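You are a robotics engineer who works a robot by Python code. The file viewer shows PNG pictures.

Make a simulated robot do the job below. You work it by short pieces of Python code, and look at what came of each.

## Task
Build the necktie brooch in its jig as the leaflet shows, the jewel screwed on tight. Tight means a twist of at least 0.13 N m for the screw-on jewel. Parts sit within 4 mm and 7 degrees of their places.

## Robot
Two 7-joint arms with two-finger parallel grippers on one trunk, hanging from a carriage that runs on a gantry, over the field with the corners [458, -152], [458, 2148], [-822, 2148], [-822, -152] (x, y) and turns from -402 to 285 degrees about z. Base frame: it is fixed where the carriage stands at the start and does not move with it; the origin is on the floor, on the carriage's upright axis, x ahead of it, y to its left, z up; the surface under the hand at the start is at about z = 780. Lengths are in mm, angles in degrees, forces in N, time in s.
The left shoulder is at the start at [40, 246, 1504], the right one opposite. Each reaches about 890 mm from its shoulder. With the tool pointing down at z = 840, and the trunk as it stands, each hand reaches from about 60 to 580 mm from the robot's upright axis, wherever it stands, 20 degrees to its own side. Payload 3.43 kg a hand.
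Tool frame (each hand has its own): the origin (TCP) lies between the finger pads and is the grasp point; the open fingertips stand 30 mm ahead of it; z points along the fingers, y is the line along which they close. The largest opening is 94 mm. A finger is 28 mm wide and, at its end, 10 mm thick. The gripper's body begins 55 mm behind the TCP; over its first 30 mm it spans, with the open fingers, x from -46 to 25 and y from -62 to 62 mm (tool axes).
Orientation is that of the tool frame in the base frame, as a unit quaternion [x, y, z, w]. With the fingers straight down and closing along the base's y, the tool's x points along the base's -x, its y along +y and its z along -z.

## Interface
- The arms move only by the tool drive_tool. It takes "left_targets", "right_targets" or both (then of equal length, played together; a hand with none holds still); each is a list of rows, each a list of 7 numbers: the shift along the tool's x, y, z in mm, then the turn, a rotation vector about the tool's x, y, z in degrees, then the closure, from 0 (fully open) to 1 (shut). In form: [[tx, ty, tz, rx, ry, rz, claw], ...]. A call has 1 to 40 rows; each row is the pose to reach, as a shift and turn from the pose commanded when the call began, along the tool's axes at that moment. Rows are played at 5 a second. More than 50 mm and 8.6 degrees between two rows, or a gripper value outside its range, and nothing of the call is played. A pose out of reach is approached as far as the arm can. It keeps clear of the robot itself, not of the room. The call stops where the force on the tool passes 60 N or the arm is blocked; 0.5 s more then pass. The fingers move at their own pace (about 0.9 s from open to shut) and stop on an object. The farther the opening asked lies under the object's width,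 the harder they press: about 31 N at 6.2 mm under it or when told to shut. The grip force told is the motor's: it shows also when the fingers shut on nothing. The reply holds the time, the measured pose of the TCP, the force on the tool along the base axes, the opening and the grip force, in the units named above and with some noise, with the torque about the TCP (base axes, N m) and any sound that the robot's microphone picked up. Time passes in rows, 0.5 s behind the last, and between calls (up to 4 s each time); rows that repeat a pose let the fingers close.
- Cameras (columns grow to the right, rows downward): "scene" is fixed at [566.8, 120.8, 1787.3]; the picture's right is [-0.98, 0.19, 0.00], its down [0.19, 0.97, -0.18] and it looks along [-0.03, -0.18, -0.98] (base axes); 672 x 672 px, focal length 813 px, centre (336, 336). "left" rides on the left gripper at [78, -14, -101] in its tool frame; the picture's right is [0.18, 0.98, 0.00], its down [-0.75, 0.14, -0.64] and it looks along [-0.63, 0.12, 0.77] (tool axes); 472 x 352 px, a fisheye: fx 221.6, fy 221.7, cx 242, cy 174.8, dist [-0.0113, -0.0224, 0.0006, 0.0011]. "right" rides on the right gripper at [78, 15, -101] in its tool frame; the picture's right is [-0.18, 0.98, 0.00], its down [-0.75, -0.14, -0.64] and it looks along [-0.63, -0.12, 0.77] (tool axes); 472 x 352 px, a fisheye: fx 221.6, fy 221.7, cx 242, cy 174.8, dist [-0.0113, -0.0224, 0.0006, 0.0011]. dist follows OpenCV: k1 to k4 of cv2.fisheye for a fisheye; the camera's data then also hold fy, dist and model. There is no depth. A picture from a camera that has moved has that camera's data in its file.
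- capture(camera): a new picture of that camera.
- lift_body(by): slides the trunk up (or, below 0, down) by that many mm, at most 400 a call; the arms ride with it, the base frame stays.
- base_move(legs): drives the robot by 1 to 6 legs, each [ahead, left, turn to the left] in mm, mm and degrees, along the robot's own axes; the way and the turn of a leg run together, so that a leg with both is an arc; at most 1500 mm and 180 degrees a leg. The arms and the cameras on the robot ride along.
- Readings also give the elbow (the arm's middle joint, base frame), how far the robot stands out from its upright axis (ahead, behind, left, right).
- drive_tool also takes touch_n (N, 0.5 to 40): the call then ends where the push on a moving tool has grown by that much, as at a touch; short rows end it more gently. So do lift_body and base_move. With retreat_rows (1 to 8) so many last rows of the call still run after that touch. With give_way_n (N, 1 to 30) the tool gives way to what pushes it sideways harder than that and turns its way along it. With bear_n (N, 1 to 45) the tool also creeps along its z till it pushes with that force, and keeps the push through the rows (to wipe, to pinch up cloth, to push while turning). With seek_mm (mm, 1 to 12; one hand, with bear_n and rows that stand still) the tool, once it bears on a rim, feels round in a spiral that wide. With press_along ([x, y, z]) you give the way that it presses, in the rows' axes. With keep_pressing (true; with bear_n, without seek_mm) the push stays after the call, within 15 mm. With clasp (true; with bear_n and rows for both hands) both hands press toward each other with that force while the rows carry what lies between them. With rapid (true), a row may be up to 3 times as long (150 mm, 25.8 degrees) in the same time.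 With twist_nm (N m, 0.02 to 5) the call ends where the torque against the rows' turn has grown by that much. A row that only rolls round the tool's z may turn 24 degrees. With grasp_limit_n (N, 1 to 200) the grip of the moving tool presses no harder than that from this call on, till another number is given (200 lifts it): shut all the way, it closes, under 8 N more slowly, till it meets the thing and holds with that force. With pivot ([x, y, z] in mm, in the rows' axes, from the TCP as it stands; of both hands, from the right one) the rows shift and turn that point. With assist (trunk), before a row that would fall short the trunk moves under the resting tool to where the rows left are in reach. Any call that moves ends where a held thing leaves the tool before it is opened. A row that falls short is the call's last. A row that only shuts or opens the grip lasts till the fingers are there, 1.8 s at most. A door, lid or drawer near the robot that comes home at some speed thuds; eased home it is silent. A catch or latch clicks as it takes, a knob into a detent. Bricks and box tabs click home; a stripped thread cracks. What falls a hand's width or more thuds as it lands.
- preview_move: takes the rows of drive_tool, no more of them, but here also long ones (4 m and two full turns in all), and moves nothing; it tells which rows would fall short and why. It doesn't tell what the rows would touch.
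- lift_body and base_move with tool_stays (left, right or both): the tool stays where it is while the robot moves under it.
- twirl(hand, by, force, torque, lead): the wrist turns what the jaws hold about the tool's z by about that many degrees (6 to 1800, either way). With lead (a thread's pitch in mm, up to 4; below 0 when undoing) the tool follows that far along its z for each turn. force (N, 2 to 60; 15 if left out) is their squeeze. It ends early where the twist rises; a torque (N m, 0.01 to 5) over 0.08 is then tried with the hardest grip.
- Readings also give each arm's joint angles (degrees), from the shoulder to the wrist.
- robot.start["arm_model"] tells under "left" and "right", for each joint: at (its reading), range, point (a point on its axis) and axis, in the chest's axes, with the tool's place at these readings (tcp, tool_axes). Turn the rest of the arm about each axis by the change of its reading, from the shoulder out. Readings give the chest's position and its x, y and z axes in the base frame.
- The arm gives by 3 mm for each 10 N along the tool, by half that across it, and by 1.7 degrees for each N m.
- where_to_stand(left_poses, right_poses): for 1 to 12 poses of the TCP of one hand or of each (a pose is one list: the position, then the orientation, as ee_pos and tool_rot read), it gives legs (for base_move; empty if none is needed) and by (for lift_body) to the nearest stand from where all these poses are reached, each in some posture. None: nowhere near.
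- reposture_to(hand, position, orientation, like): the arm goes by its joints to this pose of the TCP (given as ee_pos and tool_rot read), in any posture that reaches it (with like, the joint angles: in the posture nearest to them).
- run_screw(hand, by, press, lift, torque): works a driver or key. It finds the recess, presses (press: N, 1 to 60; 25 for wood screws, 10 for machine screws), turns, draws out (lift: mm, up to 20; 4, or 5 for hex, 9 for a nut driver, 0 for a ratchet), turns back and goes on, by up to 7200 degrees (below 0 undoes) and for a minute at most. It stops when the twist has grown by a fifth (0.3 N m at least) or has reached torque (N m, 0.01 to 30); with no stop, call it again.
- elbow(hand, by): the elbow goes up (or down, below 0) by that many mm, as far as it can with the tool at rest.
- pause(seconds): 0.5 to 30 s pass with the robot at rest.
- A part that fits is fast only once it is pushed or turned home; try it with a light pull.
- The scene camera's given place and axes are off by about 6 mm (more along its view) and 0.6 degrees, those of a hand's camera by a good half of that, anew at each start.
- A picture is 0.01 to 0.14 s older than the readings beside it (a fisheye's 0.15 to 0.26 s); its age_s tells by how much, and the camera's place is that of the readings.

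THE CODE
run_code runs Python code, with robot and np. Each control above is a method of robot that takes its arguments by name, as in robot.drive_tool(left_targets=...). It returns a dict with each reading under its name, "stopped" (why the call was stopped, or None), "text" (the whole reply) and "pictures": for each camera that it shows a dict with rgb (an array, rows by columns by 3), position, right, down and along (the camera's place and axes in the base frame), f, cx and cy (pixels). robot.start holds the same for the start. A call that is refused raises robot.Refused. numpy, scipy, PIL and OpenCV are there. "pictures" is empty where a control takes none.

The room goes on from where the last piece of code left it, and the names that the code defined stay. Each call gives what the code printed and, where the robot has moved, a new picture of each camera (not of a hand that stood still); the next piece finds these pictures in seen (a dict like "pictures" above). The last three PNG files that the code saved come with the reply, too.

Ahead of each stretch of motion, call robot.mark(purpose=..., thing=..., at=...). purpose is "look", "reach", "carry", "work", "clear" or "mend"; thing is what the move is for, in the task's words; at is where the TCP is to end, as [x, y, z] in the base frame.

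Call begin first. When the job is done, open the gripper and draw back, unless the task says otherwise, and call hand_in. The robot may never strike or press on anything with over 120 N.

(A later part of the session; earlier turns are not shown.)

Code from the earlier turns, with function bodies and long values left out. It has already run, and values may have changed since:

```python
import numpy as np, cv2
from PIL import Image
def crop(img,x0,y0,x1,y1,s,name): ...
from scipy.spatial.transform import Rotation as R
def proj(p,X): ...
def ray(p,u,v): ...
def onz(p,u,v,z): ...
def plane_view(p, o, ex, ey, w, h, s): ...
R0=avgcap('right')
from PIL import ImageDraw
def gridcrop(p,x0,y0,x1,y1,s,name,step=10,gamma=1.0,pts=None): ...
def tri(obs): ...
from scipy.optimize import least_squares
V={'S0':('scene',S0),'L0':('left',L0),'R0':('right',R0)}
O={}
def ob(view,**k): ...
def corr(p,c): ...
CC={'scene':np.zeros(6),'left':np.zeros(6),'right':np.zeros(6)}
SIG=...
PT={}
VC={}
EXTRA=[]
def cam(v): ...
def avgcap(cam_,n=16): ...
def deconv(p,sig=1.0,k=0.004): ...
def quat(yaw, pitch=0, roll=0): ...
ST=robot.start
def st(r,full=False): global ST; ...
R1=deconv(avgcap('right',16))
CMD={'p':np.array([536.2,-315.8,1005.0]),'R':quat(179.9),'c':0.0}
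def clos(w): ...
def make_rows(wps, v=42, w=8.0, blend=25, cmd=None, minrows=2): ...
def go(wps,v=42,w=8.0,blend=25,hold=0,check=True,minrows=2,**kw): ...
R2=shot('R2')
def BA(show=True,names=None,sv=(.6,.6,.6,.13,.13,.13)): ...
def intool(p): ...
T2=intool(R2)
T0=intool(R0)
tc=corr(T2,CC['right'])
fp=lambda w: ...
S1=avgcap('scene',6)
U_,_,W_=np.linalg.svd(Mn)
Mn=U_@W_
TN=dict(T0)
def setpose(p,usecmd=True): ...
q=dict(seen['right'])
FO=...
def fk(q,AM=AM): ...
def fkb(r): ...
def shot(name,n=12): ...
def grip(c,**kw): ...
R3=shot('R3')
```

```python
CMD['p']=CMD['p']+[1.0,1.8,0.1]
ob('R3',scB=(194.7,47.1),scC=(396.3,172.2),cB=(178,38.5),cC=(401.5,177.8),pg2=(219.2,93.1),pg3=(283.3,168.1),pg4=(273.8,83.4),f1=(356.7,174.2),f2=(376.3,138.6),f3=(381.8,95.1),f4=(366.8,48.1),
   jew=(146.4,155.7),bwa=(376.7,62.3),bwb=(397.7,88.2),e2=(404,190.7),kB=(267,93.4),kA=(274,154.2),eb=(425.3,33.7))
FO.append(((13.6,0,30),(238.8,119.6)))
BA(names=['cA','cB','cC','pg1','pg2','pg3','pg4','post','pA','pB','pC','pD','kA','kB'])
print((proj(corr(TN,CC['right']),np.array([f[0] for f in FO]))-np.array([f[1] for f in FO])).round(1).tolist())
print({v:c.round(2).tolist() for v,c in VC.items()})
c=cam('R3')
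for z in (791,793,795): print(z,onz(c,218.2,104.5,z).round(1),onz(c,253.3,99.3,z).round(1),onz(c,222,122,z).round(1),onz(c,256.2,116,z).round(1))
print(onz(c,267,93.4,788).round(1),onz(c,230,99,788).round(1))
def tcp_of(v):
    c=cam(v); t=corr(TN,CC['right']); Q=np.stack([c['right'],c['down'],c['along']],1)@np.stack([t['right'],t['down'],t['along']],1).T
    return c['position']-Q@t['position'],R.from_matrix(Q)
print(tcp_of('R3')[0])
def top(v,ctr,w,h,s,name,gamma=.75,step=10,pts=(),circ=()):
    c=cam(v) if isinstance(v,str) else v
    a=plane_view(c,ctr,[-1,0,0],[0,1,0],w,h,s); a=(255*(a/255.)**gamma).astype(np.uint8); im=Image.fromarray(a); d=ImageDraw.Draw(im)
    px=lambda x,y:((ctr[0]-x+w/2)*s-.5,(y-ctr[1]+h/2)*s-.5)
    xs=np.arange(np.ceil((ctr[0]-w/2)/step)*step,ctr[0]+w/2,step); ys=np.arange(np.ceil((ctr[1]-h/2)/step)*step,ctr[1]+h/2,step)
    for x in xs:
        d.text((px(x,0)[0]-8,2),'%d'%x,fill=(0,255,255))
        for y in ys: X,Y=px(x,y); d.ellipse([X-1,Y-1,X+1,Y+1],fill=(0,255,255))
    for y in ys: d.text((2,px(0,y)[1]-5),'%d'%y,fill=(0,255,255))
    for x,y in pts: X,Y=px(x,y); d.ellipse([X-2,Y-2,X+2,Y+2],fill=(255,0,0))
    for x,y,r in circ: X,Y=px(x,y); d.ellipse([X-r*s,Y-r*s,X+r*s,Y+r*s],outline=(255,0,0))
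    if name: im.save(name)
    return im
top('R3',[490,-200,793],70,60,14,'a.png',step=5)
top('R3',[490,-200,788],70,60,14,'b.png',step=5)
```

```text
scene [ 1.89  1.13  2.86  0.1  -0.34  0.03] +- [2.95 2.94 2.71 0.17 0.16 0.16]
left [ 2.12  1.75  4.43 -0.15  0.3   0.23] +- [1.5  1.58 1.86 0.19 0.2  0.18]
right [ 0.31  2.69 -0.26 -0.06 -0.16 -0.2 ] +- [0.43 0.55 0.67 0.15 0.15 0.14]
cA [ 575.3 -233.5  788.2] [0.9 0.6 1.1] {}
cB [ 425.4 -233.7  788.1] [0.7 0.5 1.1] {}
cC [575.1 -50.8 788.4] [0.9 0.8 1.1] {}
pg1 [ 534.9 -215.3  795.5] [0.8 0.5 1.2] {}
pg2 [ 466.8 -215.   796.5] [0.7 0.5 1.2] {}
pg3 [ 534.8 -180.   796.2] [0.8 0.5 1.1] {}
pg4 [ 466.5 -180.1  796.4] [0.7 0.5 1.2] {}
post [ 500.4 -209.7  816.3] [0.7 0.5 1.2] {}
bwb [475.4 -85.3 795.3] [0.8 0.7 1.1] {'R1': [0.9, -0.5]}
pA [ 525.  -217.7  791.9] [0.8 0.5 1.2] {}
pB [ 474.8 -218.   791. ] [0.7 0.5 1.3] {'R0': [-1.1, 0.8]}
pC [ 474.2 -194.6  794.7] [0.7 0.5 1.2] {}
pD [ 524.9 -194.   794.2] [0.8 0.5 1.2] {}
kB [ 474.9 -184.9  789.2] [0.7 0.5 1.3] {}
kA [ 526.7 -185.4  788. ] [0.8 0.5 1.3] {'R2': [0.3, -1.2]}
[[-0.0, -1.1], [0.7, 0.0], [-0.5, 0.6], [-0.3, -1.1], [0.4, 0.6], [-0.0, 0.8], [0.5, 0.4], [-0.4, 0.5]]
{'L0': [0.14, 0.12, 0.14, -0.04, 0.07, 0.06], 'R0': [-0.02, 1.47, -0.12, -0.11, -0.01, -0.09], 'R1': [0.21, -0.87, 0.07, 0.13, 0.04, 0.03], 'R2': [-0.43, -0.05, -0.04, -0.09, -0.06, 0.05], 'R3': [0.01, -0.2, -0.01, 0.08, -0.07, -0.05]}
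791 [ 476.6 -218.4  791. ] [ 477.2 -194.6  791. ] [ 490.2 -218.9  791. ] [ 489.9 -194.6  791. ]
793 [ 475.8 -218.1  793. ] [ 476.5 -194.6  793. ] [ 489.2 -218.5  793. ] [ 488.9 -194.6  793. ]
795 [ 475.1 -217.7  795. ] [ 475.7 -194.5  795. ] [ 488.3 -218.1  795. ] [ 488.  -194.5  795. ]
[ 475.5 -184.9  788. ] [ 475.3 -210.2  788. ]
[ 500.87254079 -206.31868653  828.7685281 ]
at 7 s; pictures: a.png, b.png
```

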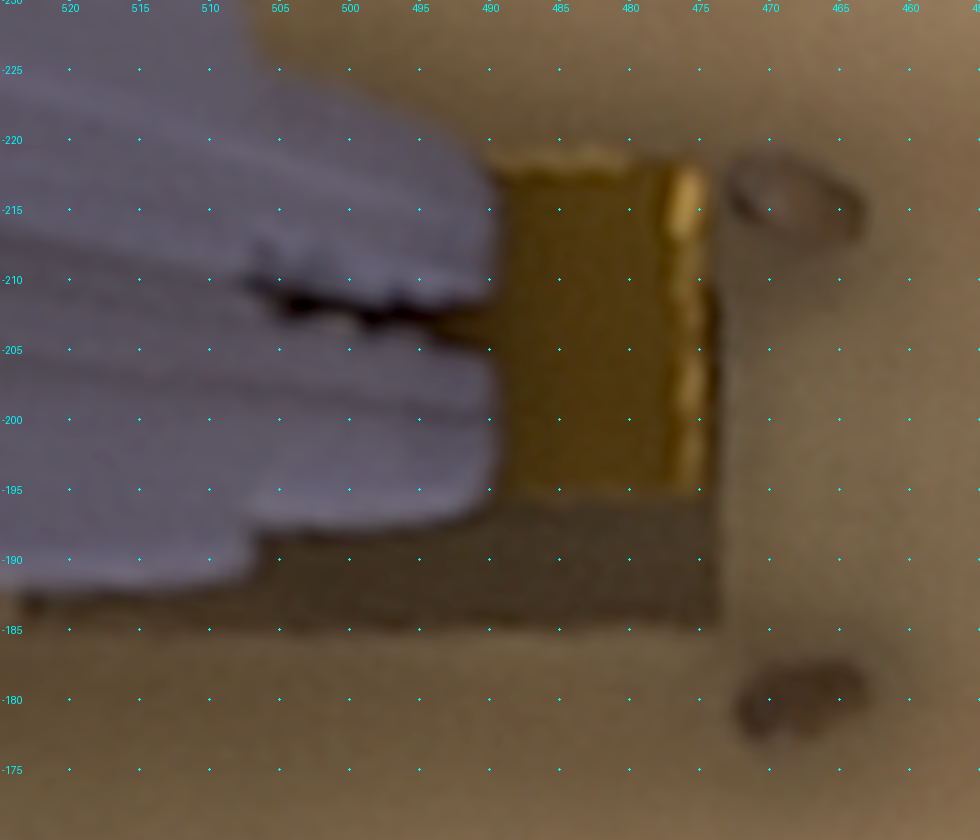

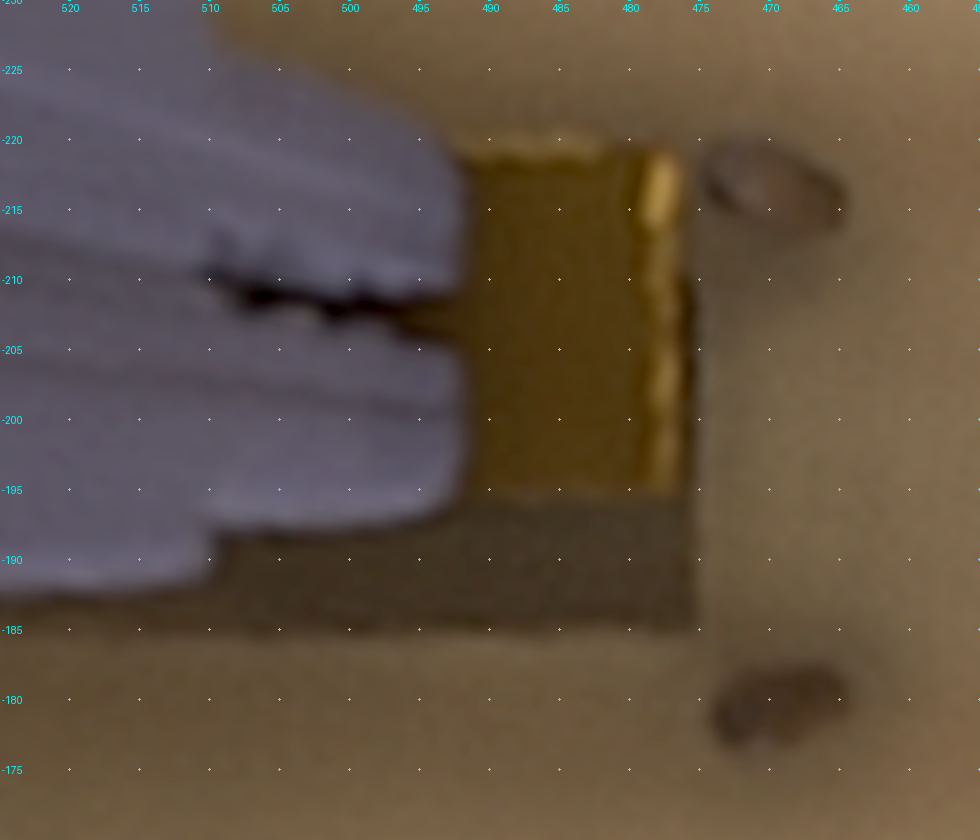

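```python
p0=CMD['p'].copy()
robot.mark(purpose='carry',thing='pin back into the pocket of the jig',at=(p0+[0.1,8.8,-5.5]).tolist())
r=go([(p0+[0,1,2.5],None,None),(p0+[0.1,8.8,2.5],None,None),(p0+[0.1,8.8,-8],None,None)],v=2.0,blend=2,touch_n=4)
R4=shot('R4')
top('R4',[490,-200,788],70,60,14,'b.png',step=5)
```

```text
preview: every row is in reach
stopped: stopped in row 10 (right hand): the force on the tool changed by as much as was asked; the commanded pose now lies on the row's line, as far along as the tool got | t 9.2 pos [501.1, -198.9, 828.4] yaw 180.1 z [ 0.  0. -1.] F [-0.2, 0.2, 0.3] T [0.0, 0.04, 0.01] open 3.1 grip 30.8 q [-4.7, 0.8, -8.2, 97.5, 3.0, -92.8, 5.2] elbow [138.1, -245.5, 1031.8] {"right joints allow a turn about the tool's z of": [230.0, -240.0], 'stopped in row 10 (right hand)': "the force on the tool changed by as much as was asked; the commanded pose now lies on the row's line, as far along as the tool got"}
clock: 9.2
left_ee_pos: [695.2, 109.6, 972.3]
left_tool_rot: [-0.001, 1.0, 0.001, 0.0]
left_ft_force: [0.2, 0.2, 0.2]
left_torque: [0.05, 0.04, 0.01]
left_opening: 93.9
left_grasp_force: 0.0
left_joint angles: [33.2, -7.7, -11.4, 69.1, -0.6, -103.2, 14.3]
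left_elbow: [347.3, 195.5, 1111.5]
right_ee_pos: [501.1, -198.9, 828.4]
right_tool_rot: [-0.001, 1.0, 0.0, 0.0]
right_ft_force: [-0.2, 0.2, 0.3]
right_torque: [0.0, 0.04, 0.01]
right_opening: 3.1
right_grasp_force: 30.8
right_joint angles: [-4.7, 0.8, -8.2, 97.5, 3.0, -92.8, 5.2]
right_elbow: [138.1, -245.5, 1031.8]
right joints allow a turn about the tool's z of: [230.0, -240.0]
trunk travel left (down, up): [-607.0, 174.0]
robot x, y, heading: [94.5, -0.8, 0.2]
stands out: [644.0, 94.0, 311.0, 306.0]
chest position: [99.4, 0.4, 1373.6]
chest axes: [[1.0, 0.0018, 0.0], [-0.0018, 1.0, 0.0], [0.0, 0.0, 1.0]]
stopped in row 10 (right hand): the force on the tool changed by as much as was asked; the commanded pose now lies on the row's line, as far along as the tool got
R4 cmd [ 501.1 -198.9  828.4] | cam [0.7 1.6 0.4] read [0. 0. 0.] fk [0.5 1.4 1. ] rot [0.02 0.06 0.06] chest [99.4, 0.4, 1373.6]
at 9 s; pictures: scene, right, b.png
```

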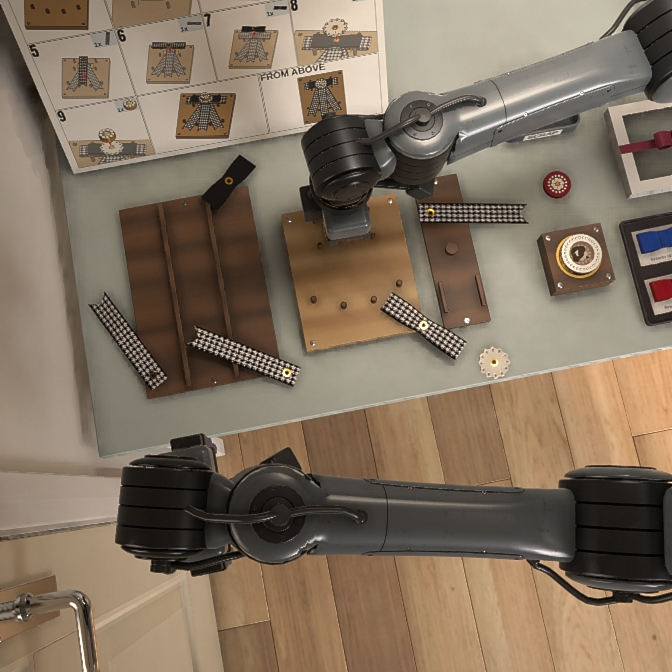

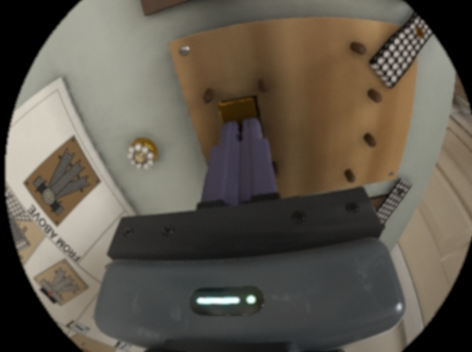

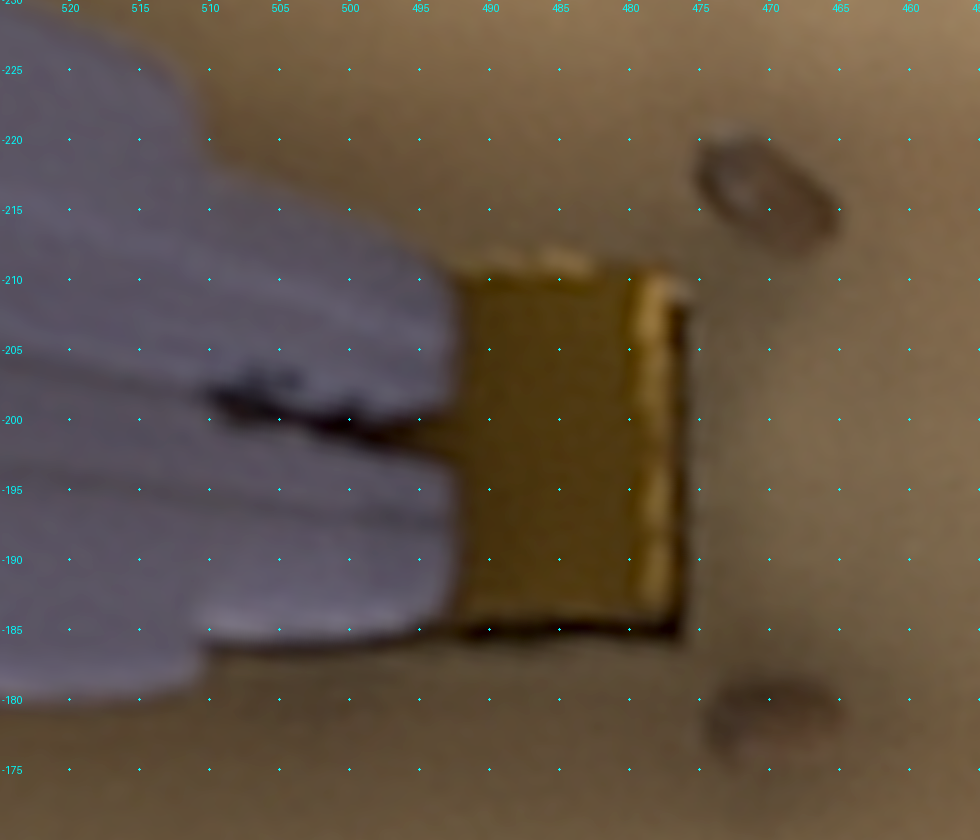

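```python
CMD['p']=p0+[0.1,8.8,-0.1]; CMD['R']=quat(180)
pk=CMD['p'].copy()
robot.mark(purpose='mend',thing='pin back that does not seat: lift it off to see the pocket',at=(pk+[0,-36,22]).tolist())
r=go([(pk+[0,0,16],None,None),(pk+[0,-36,22],None,None)],v=12,blend=8)
R5=shot('R5',20); S2=avgcap('scene',10)
top('R5',[500,-205,788],90,70,14,'a.png',step=5)
gridcrop(S2,300,190,390,260,14,'b.png',gamma=.7)
gridcrop(R5,190,50,340,190,8,'c.png',gamma=.7)
```

```text
preview: every row is in reach
stopped: None | t 10.7 pos [499.4, -234.7, 849.9] yaw 180.1 z [ 0.002  0.    -1.   ] F [0.5, 0.0, 0.1] T [0.02, 0.01, 0.01] open 3.1 grip 30.5 q [-5.4, 0.4, -2.3, 101.4, 1.7, -96.1, 0.6] elbow [138.5, -248.3, 1033.8] {"right joints allow a turn about the tool's z of": [220.0, -230.0]}
rows 6 meas-cmd [-1.7 -1.3 -1.1] [-0.   -0.11  0.11]
R5 cmd [ 501.1 -233.4  851. ] | cam [-0.1 -1.7  0.6] read [-1.7 -1.3 -1.1] fk [-0.4 -0.6 -1.1] rot [0.   0.03 0.17] chest [99.3, 0.3, 1373.6]
at 11 s; pictures: scene, right, a.png, b.png, c.png
```

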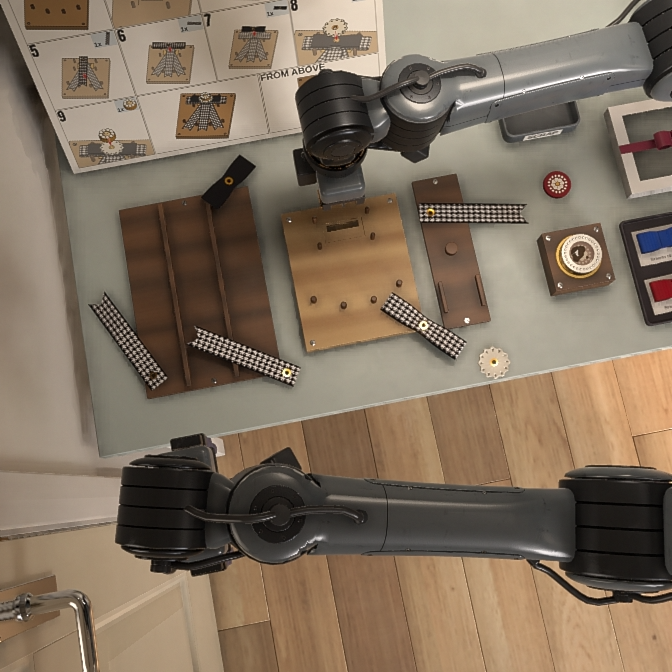

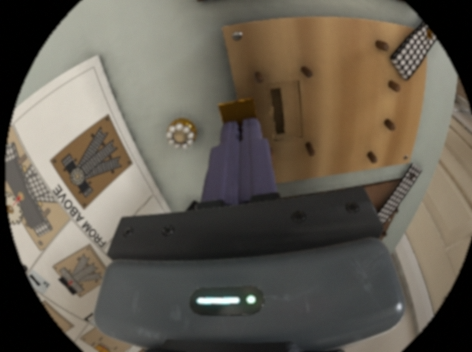

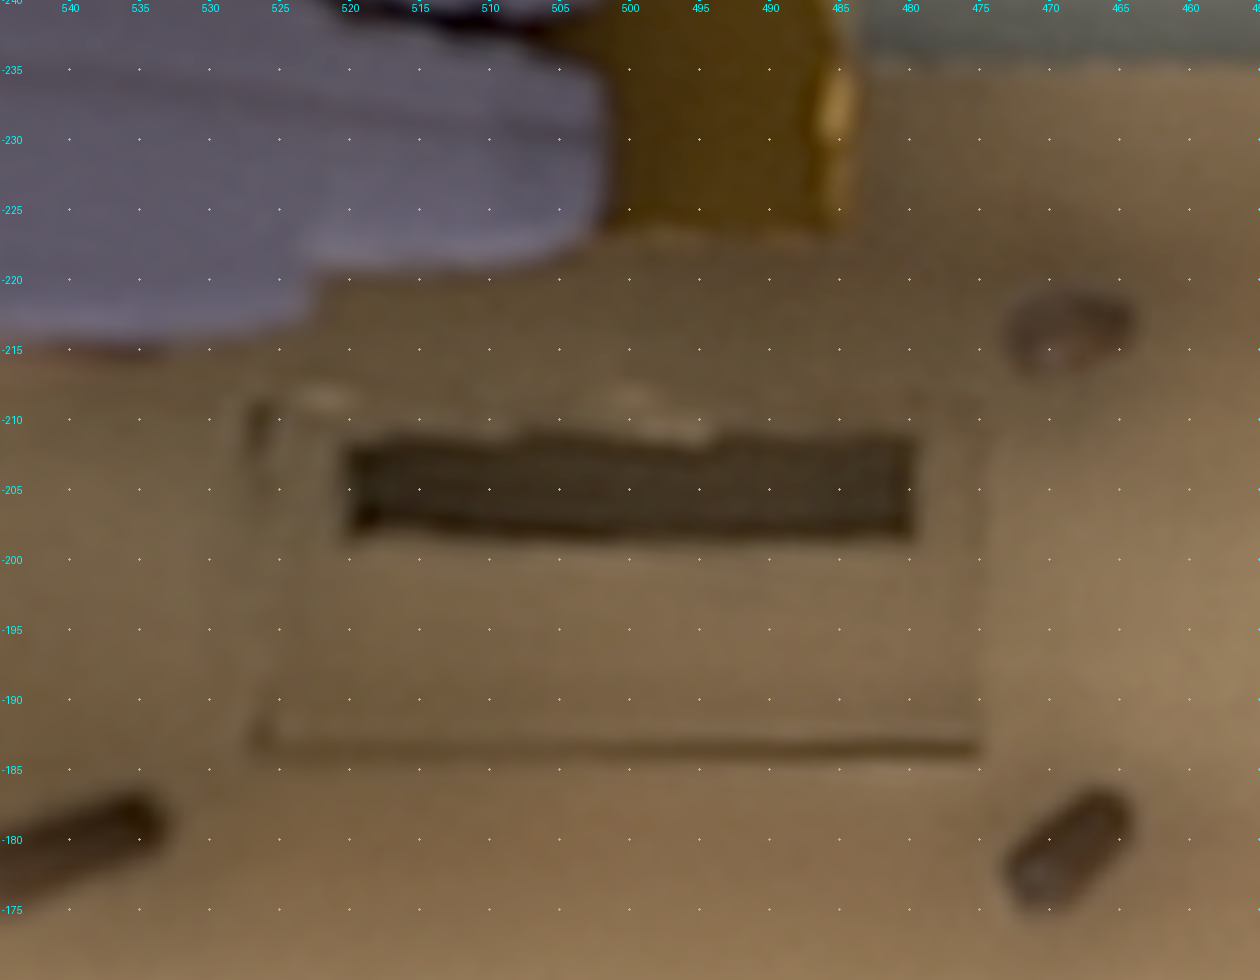

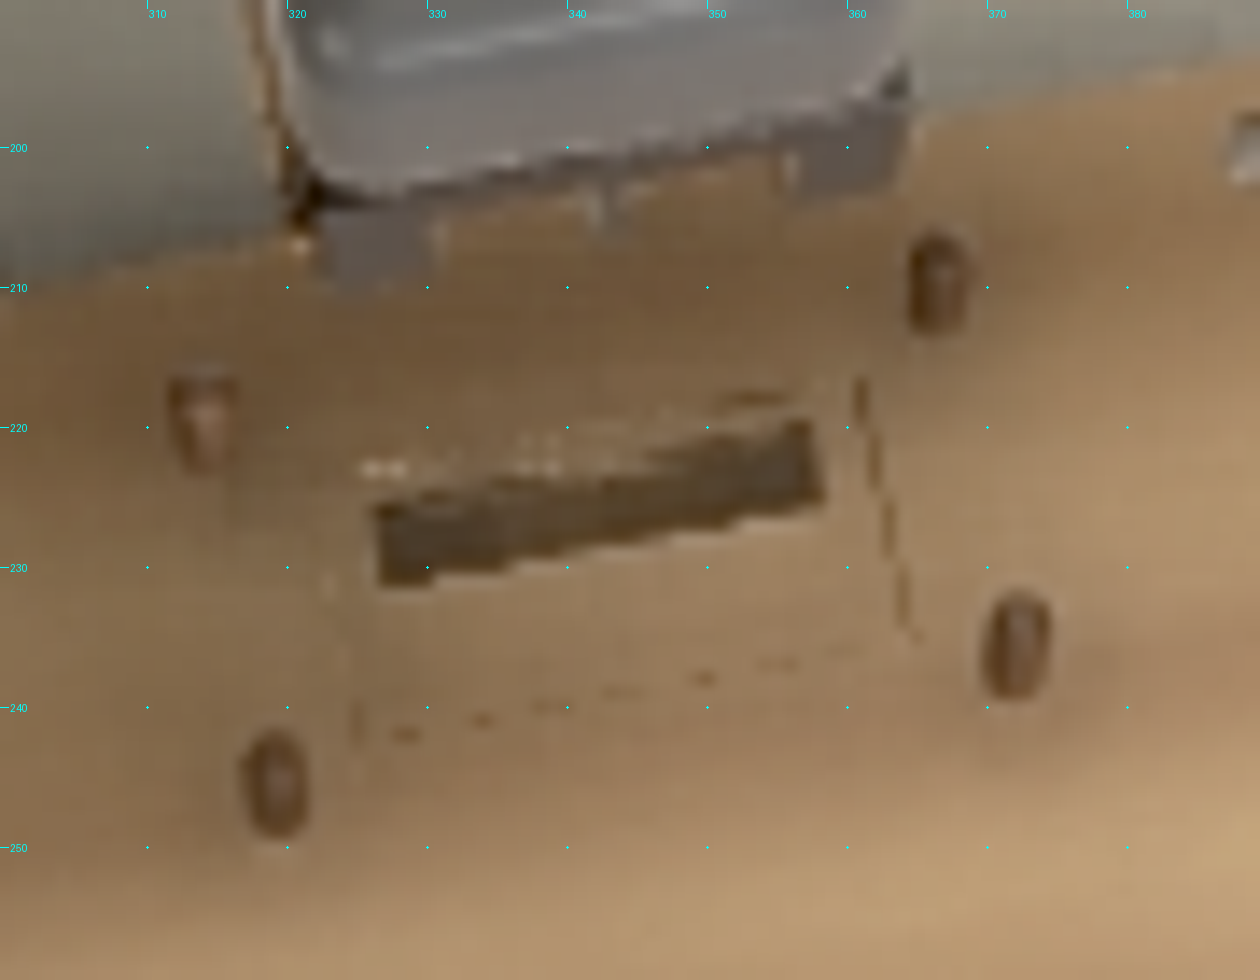

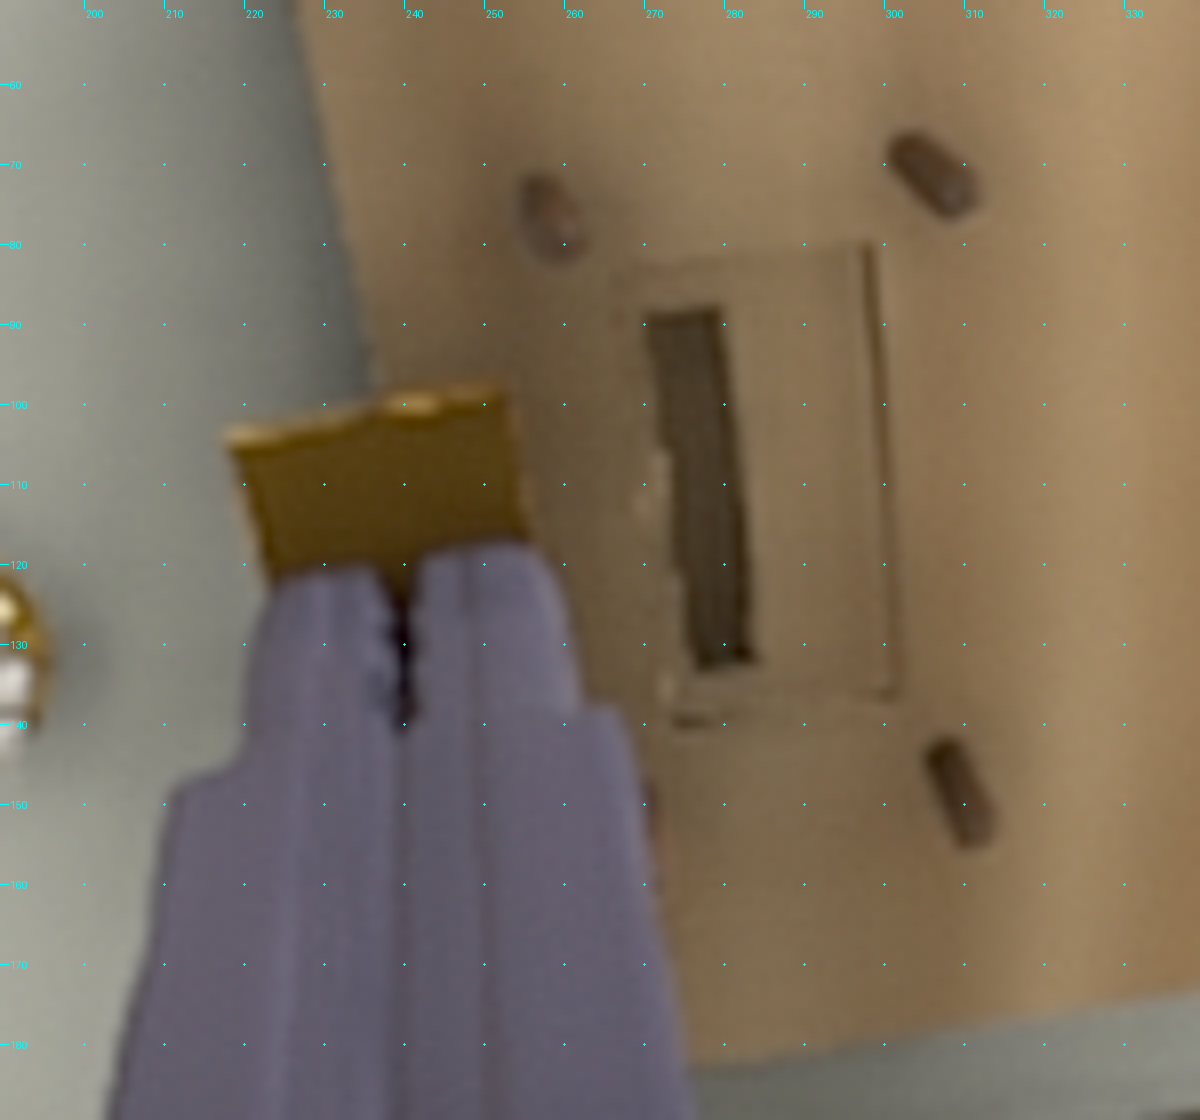

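```python
robot.mark(purpose='carry',thing='pin back, turned half round, into the pocket of the jig',at=[500.8,-197.6,824])
r=go([([501,-214,848],quat(270),None),([500.8,-197.6,836],quat(360),None)],v=12,w=8.4,blend=8)
R6=shot('R6',16)
top('R6',[510,-198,788],80,60,14,'a.png',step=5)
gridcrop(R6,40,10,330,210,4.6,'b.png',gamma=.75)
gridcrop(R5,150,0,440,210,4.6,'c.png',gamma=.75)
```

```text
preview: every row is in reach
stopped: None | t 15.6 pos [500.7, -197.7, 835.1] yaw 0.3 z [ 0.  0. -1.] F [0.7, 1.1, -0.7] T [-0.03, -0.02, 0.0] open 3.1 grip 31.2 q [1.9, -5.9, 10.5, 91.4, -70.1, -96.5, -120.4] elbow [180.8, -213.8, 1035.6] {"right joints allow a turn about the tool's z of": [360.0, -60.0]}
rows 23 meas-cmd [-0.1 -0.1 -0.9] [0.   0.   0.34]
R6 cmd [ 500.8 -197.6  836. ] | cam [-0.8 -1.2 -1.4] read [-0.1 -0.1 -0.9] fk [ 0.1 -0.1  0.1] rot [-0.02 -0.04  0.25] chest [99.5, 0.5, 1373.8]
at 16 s; pictures: scene, right, a.png, b.png, c.png
```

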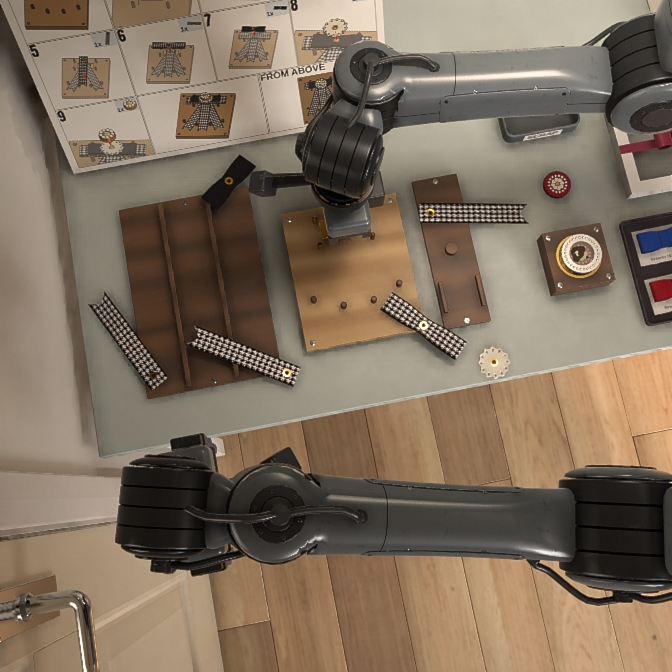

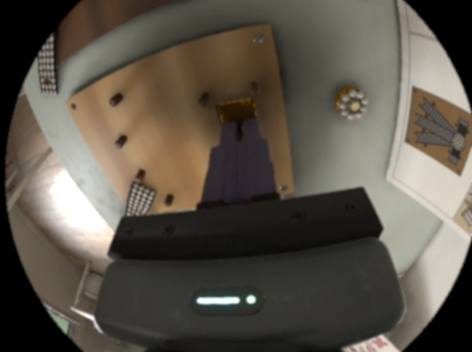

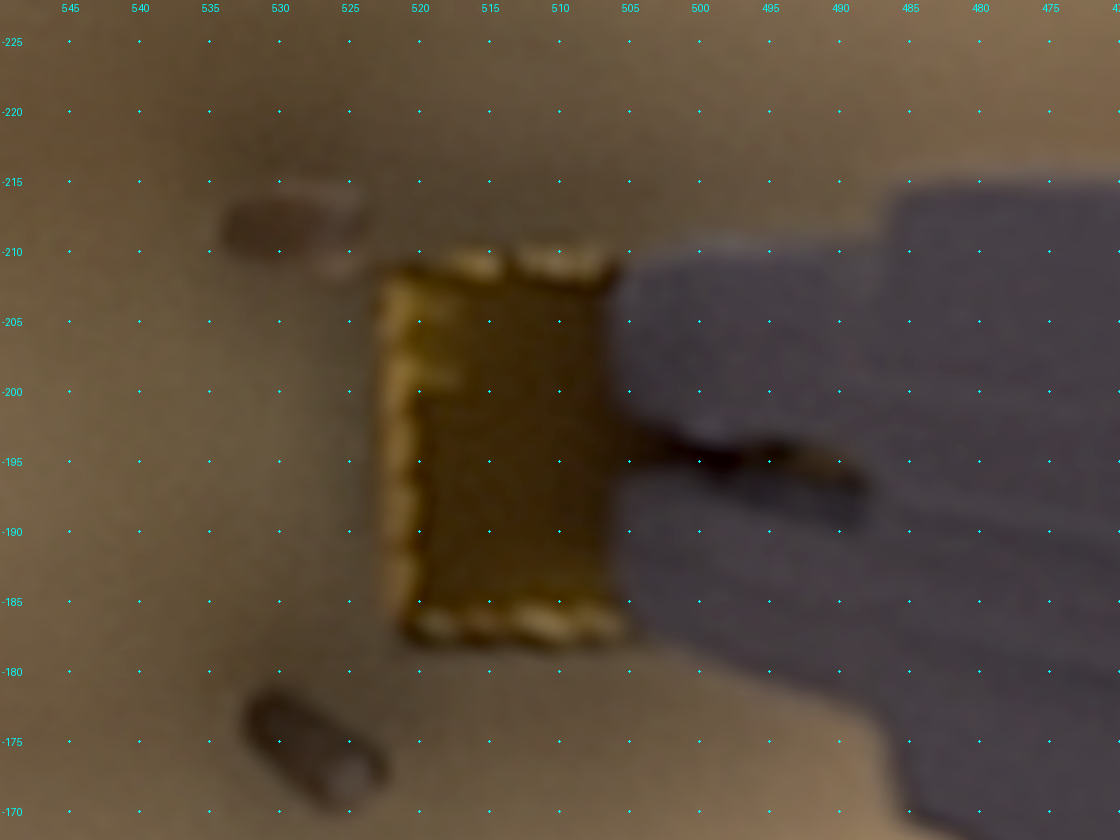

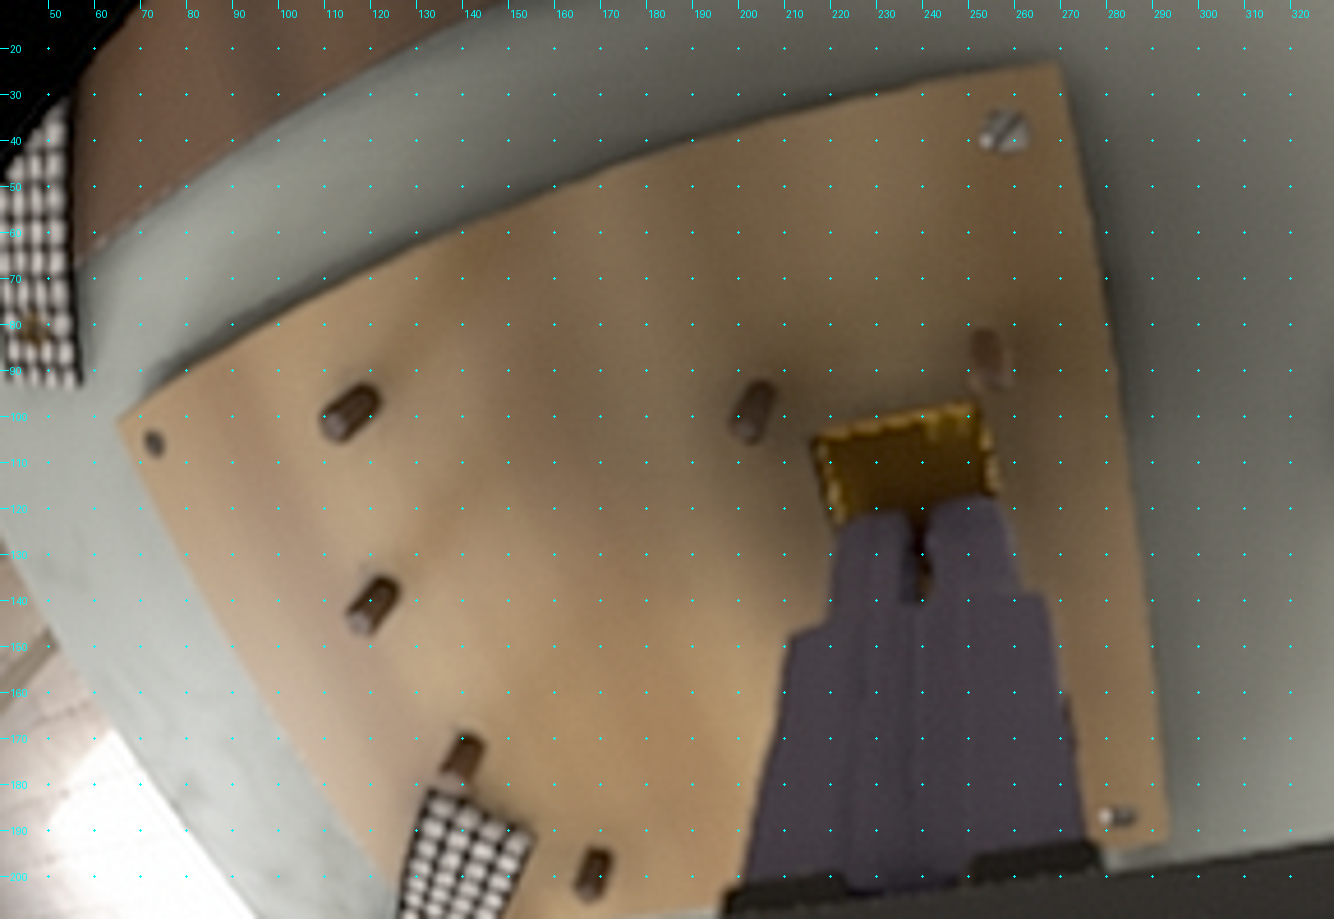

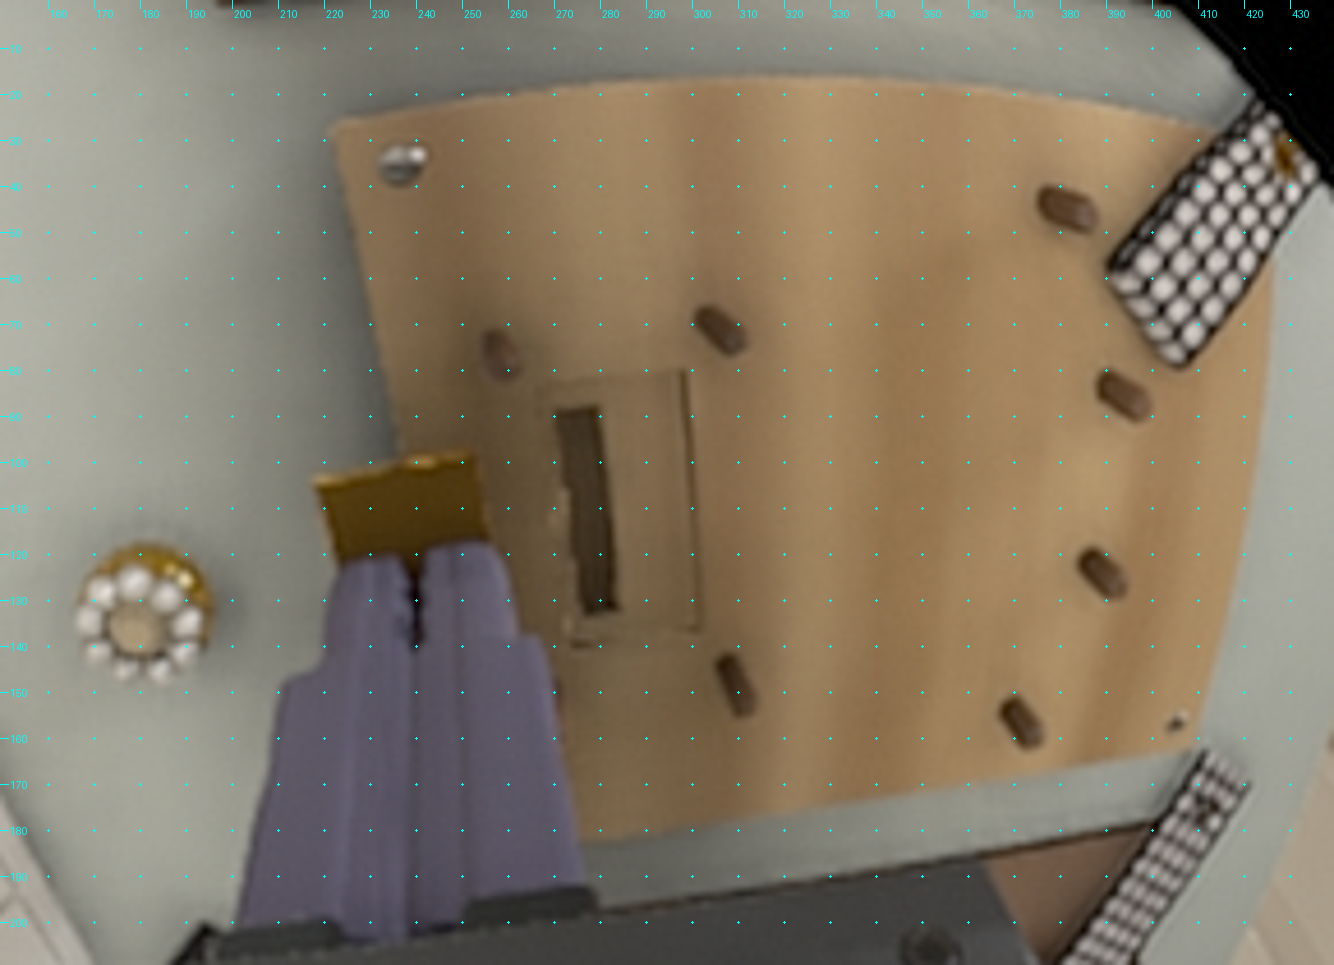

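```python
ob('R6',scA=(258,38),scB=(282.4,187),scC=(73,106),cA=(269.8,23.3),cB=(293.8,192.5),cC=(64,101.4),pg1=(254.6,87.7),pg3=(203.6,99),f1=(115.6,99),f2=(120.6,141),f4=(168.5,199.5),e2=(46,80.8),bwa=(156.4,190.4))
ob('R5',scB=(237,35.4),scC=(405.2,156.2),cB=(220.8,26.6),cC=(409.5,161.5),pg2=(258.6,76.8),pg3=(309.5,148.6),pg4=(306.2,71.3),f1=(371.5,156.6),f2=(389.2,124.2),f3=(393.9,85.4),f4=(381.8,44.9),jew=(179.3,136.6),bwa=(389.8,57.4),bwb=(406.5,80.3),e2=(412,175.7),kB=(298,79.8))
gridcrop(R6,300,60,420,200,8,'b.png',gamma=.75)
ob('R6',jew=(355.5,106))
BA(names=['cA','cB','cC','pg1','pg2','pg3','pg4','post','pA','pB','pC','pD','kA','kB','jew'],sv=(1,1,1,.15,.15,.15))
print((proj(corr(TN,CC['right']),np.array([f[0] for f in FO]))-np.array([f[1] for f in FO])).round(1).tolist())
for v in ('R2','R3','R5','R6'):
    P_,Q_=tcp_of(v); print(v,P_.round(1),(P_-V[v][1]['P']).round(1),(Q_*V[v][1]['Q'].inv()).as_rotvec(degrees=True).round(2))
JC=np.mean([PT['pg%d'%i] for i in (1,2,3,4)],0); print('centre',JC)
zt=tcp_of('R6')[0][2]-35.8
top('R6',[510,-198,zt],80,60,14,'a.png',step=5,pts=[(JC[0]+25,JC[1]+12),(JC[0]+25,JC[1]-12),(JC[0]+13,JC[1]+12),(JC[0]+13,JC[1]-12)])
```

```text
scene [ 4.17  1.05  5.94  0.15 -0.39 -0.05] +- [3.11 2.91 3.22 0.16 0.17 0.17]
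left [ 1.58  0.4   3.37 -0.1   0.3   0.15] +- [1.62 1.59 1.94 0.19 0.21 0.18]
right [ 1.    2.11 -1.02 -0.21 -0.35 -0.3 ] +- [0.44 0.5  0.62 0.12 0.16 0.15]
cA [ 574.1 -233.   789.5] [0.8 0.7 1.1] {}
cB [ 424.5 -233.7  789.5] [0.6 0.6 1.1] {}
cC [573.1 -51.4 789.6] [0.9 0.9 1.1] {}
pg1 [ 533.4 -214.9  797.2] [0.7 0.6 1.1] {}
pg2 [ 465.6 -214.8  798. ] [0.6 0.6 1.2] {}
pg3 [ 533.3 -180.   797.8] [0.7 0.6 1.1] {}
pg4 [ 465.4 -180.1  797.7] [0.6 0.6 1.2] {}
post [ 499.1 -209.4  817.7] [0.7 0.6 1.2] {}
jew [ 506.4 -289.5  790. ] [0.7 0.7 1.1] {'R0': [-0.9, -0.2]}
bwa [ 455.4 -104.4  793.2] [0.7 0.8 1.2] {'R6': [-0.2, 1.0]}
bwb [474.1 -85.7 796.4] [0.7 0.8 1.2] {'R1': [1.0, -0.5]}
pA [ 523.7 -217.5  793.4] [0.7 0.6 1.3] {}
pB [ 473.7 -217.8  792.4] [0.6 0.6 1.4] {'R0': [-1.0, 0.8]}
pC [ 473.  -194.5  796.1] [0.6 0.6 1.3] {}
pD [ 523.5 -193.8  795.6] [0.7 0.6 1.2] {}
kB [ 473.9 -185.   790.1] [0.6 0.6 1.3] {}
kA [ 525.3 -185.4  789.5] [0.7 0.6 1.3] {'R2': [0.2, -1.2]}
[[-0.0, -0.6], [0.7, 0.3], [-0.8, 1.2], [-0.1, -0.8], [0.6, 0.7], [-0.4, 1.4], [0.1, 0.8], [-0.6, 1.1]]
R2 [ 495.5 -205.2  865.9] [-0.4 -0.6  0.4] [ 0.01 -0.05  0.03]
R3 [ 500.5 -206.5  829.3] [-0.7 -0.2  0.3] [-0.07  0.11  0.08]
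R5 [ 500.8 -232.7  849.8] [ 0.2  1.5 -0.6] [-0.   -0.11  0.08]
R6 [ 501.9 -199.7  835.4] [ 1.3 -1.8 -0.1] [-0.18  0.08 -1.57]
centre [ 499.43064209 -197.45414552  797.66237963]
at 16 s; pictures: b.png, a.png
```

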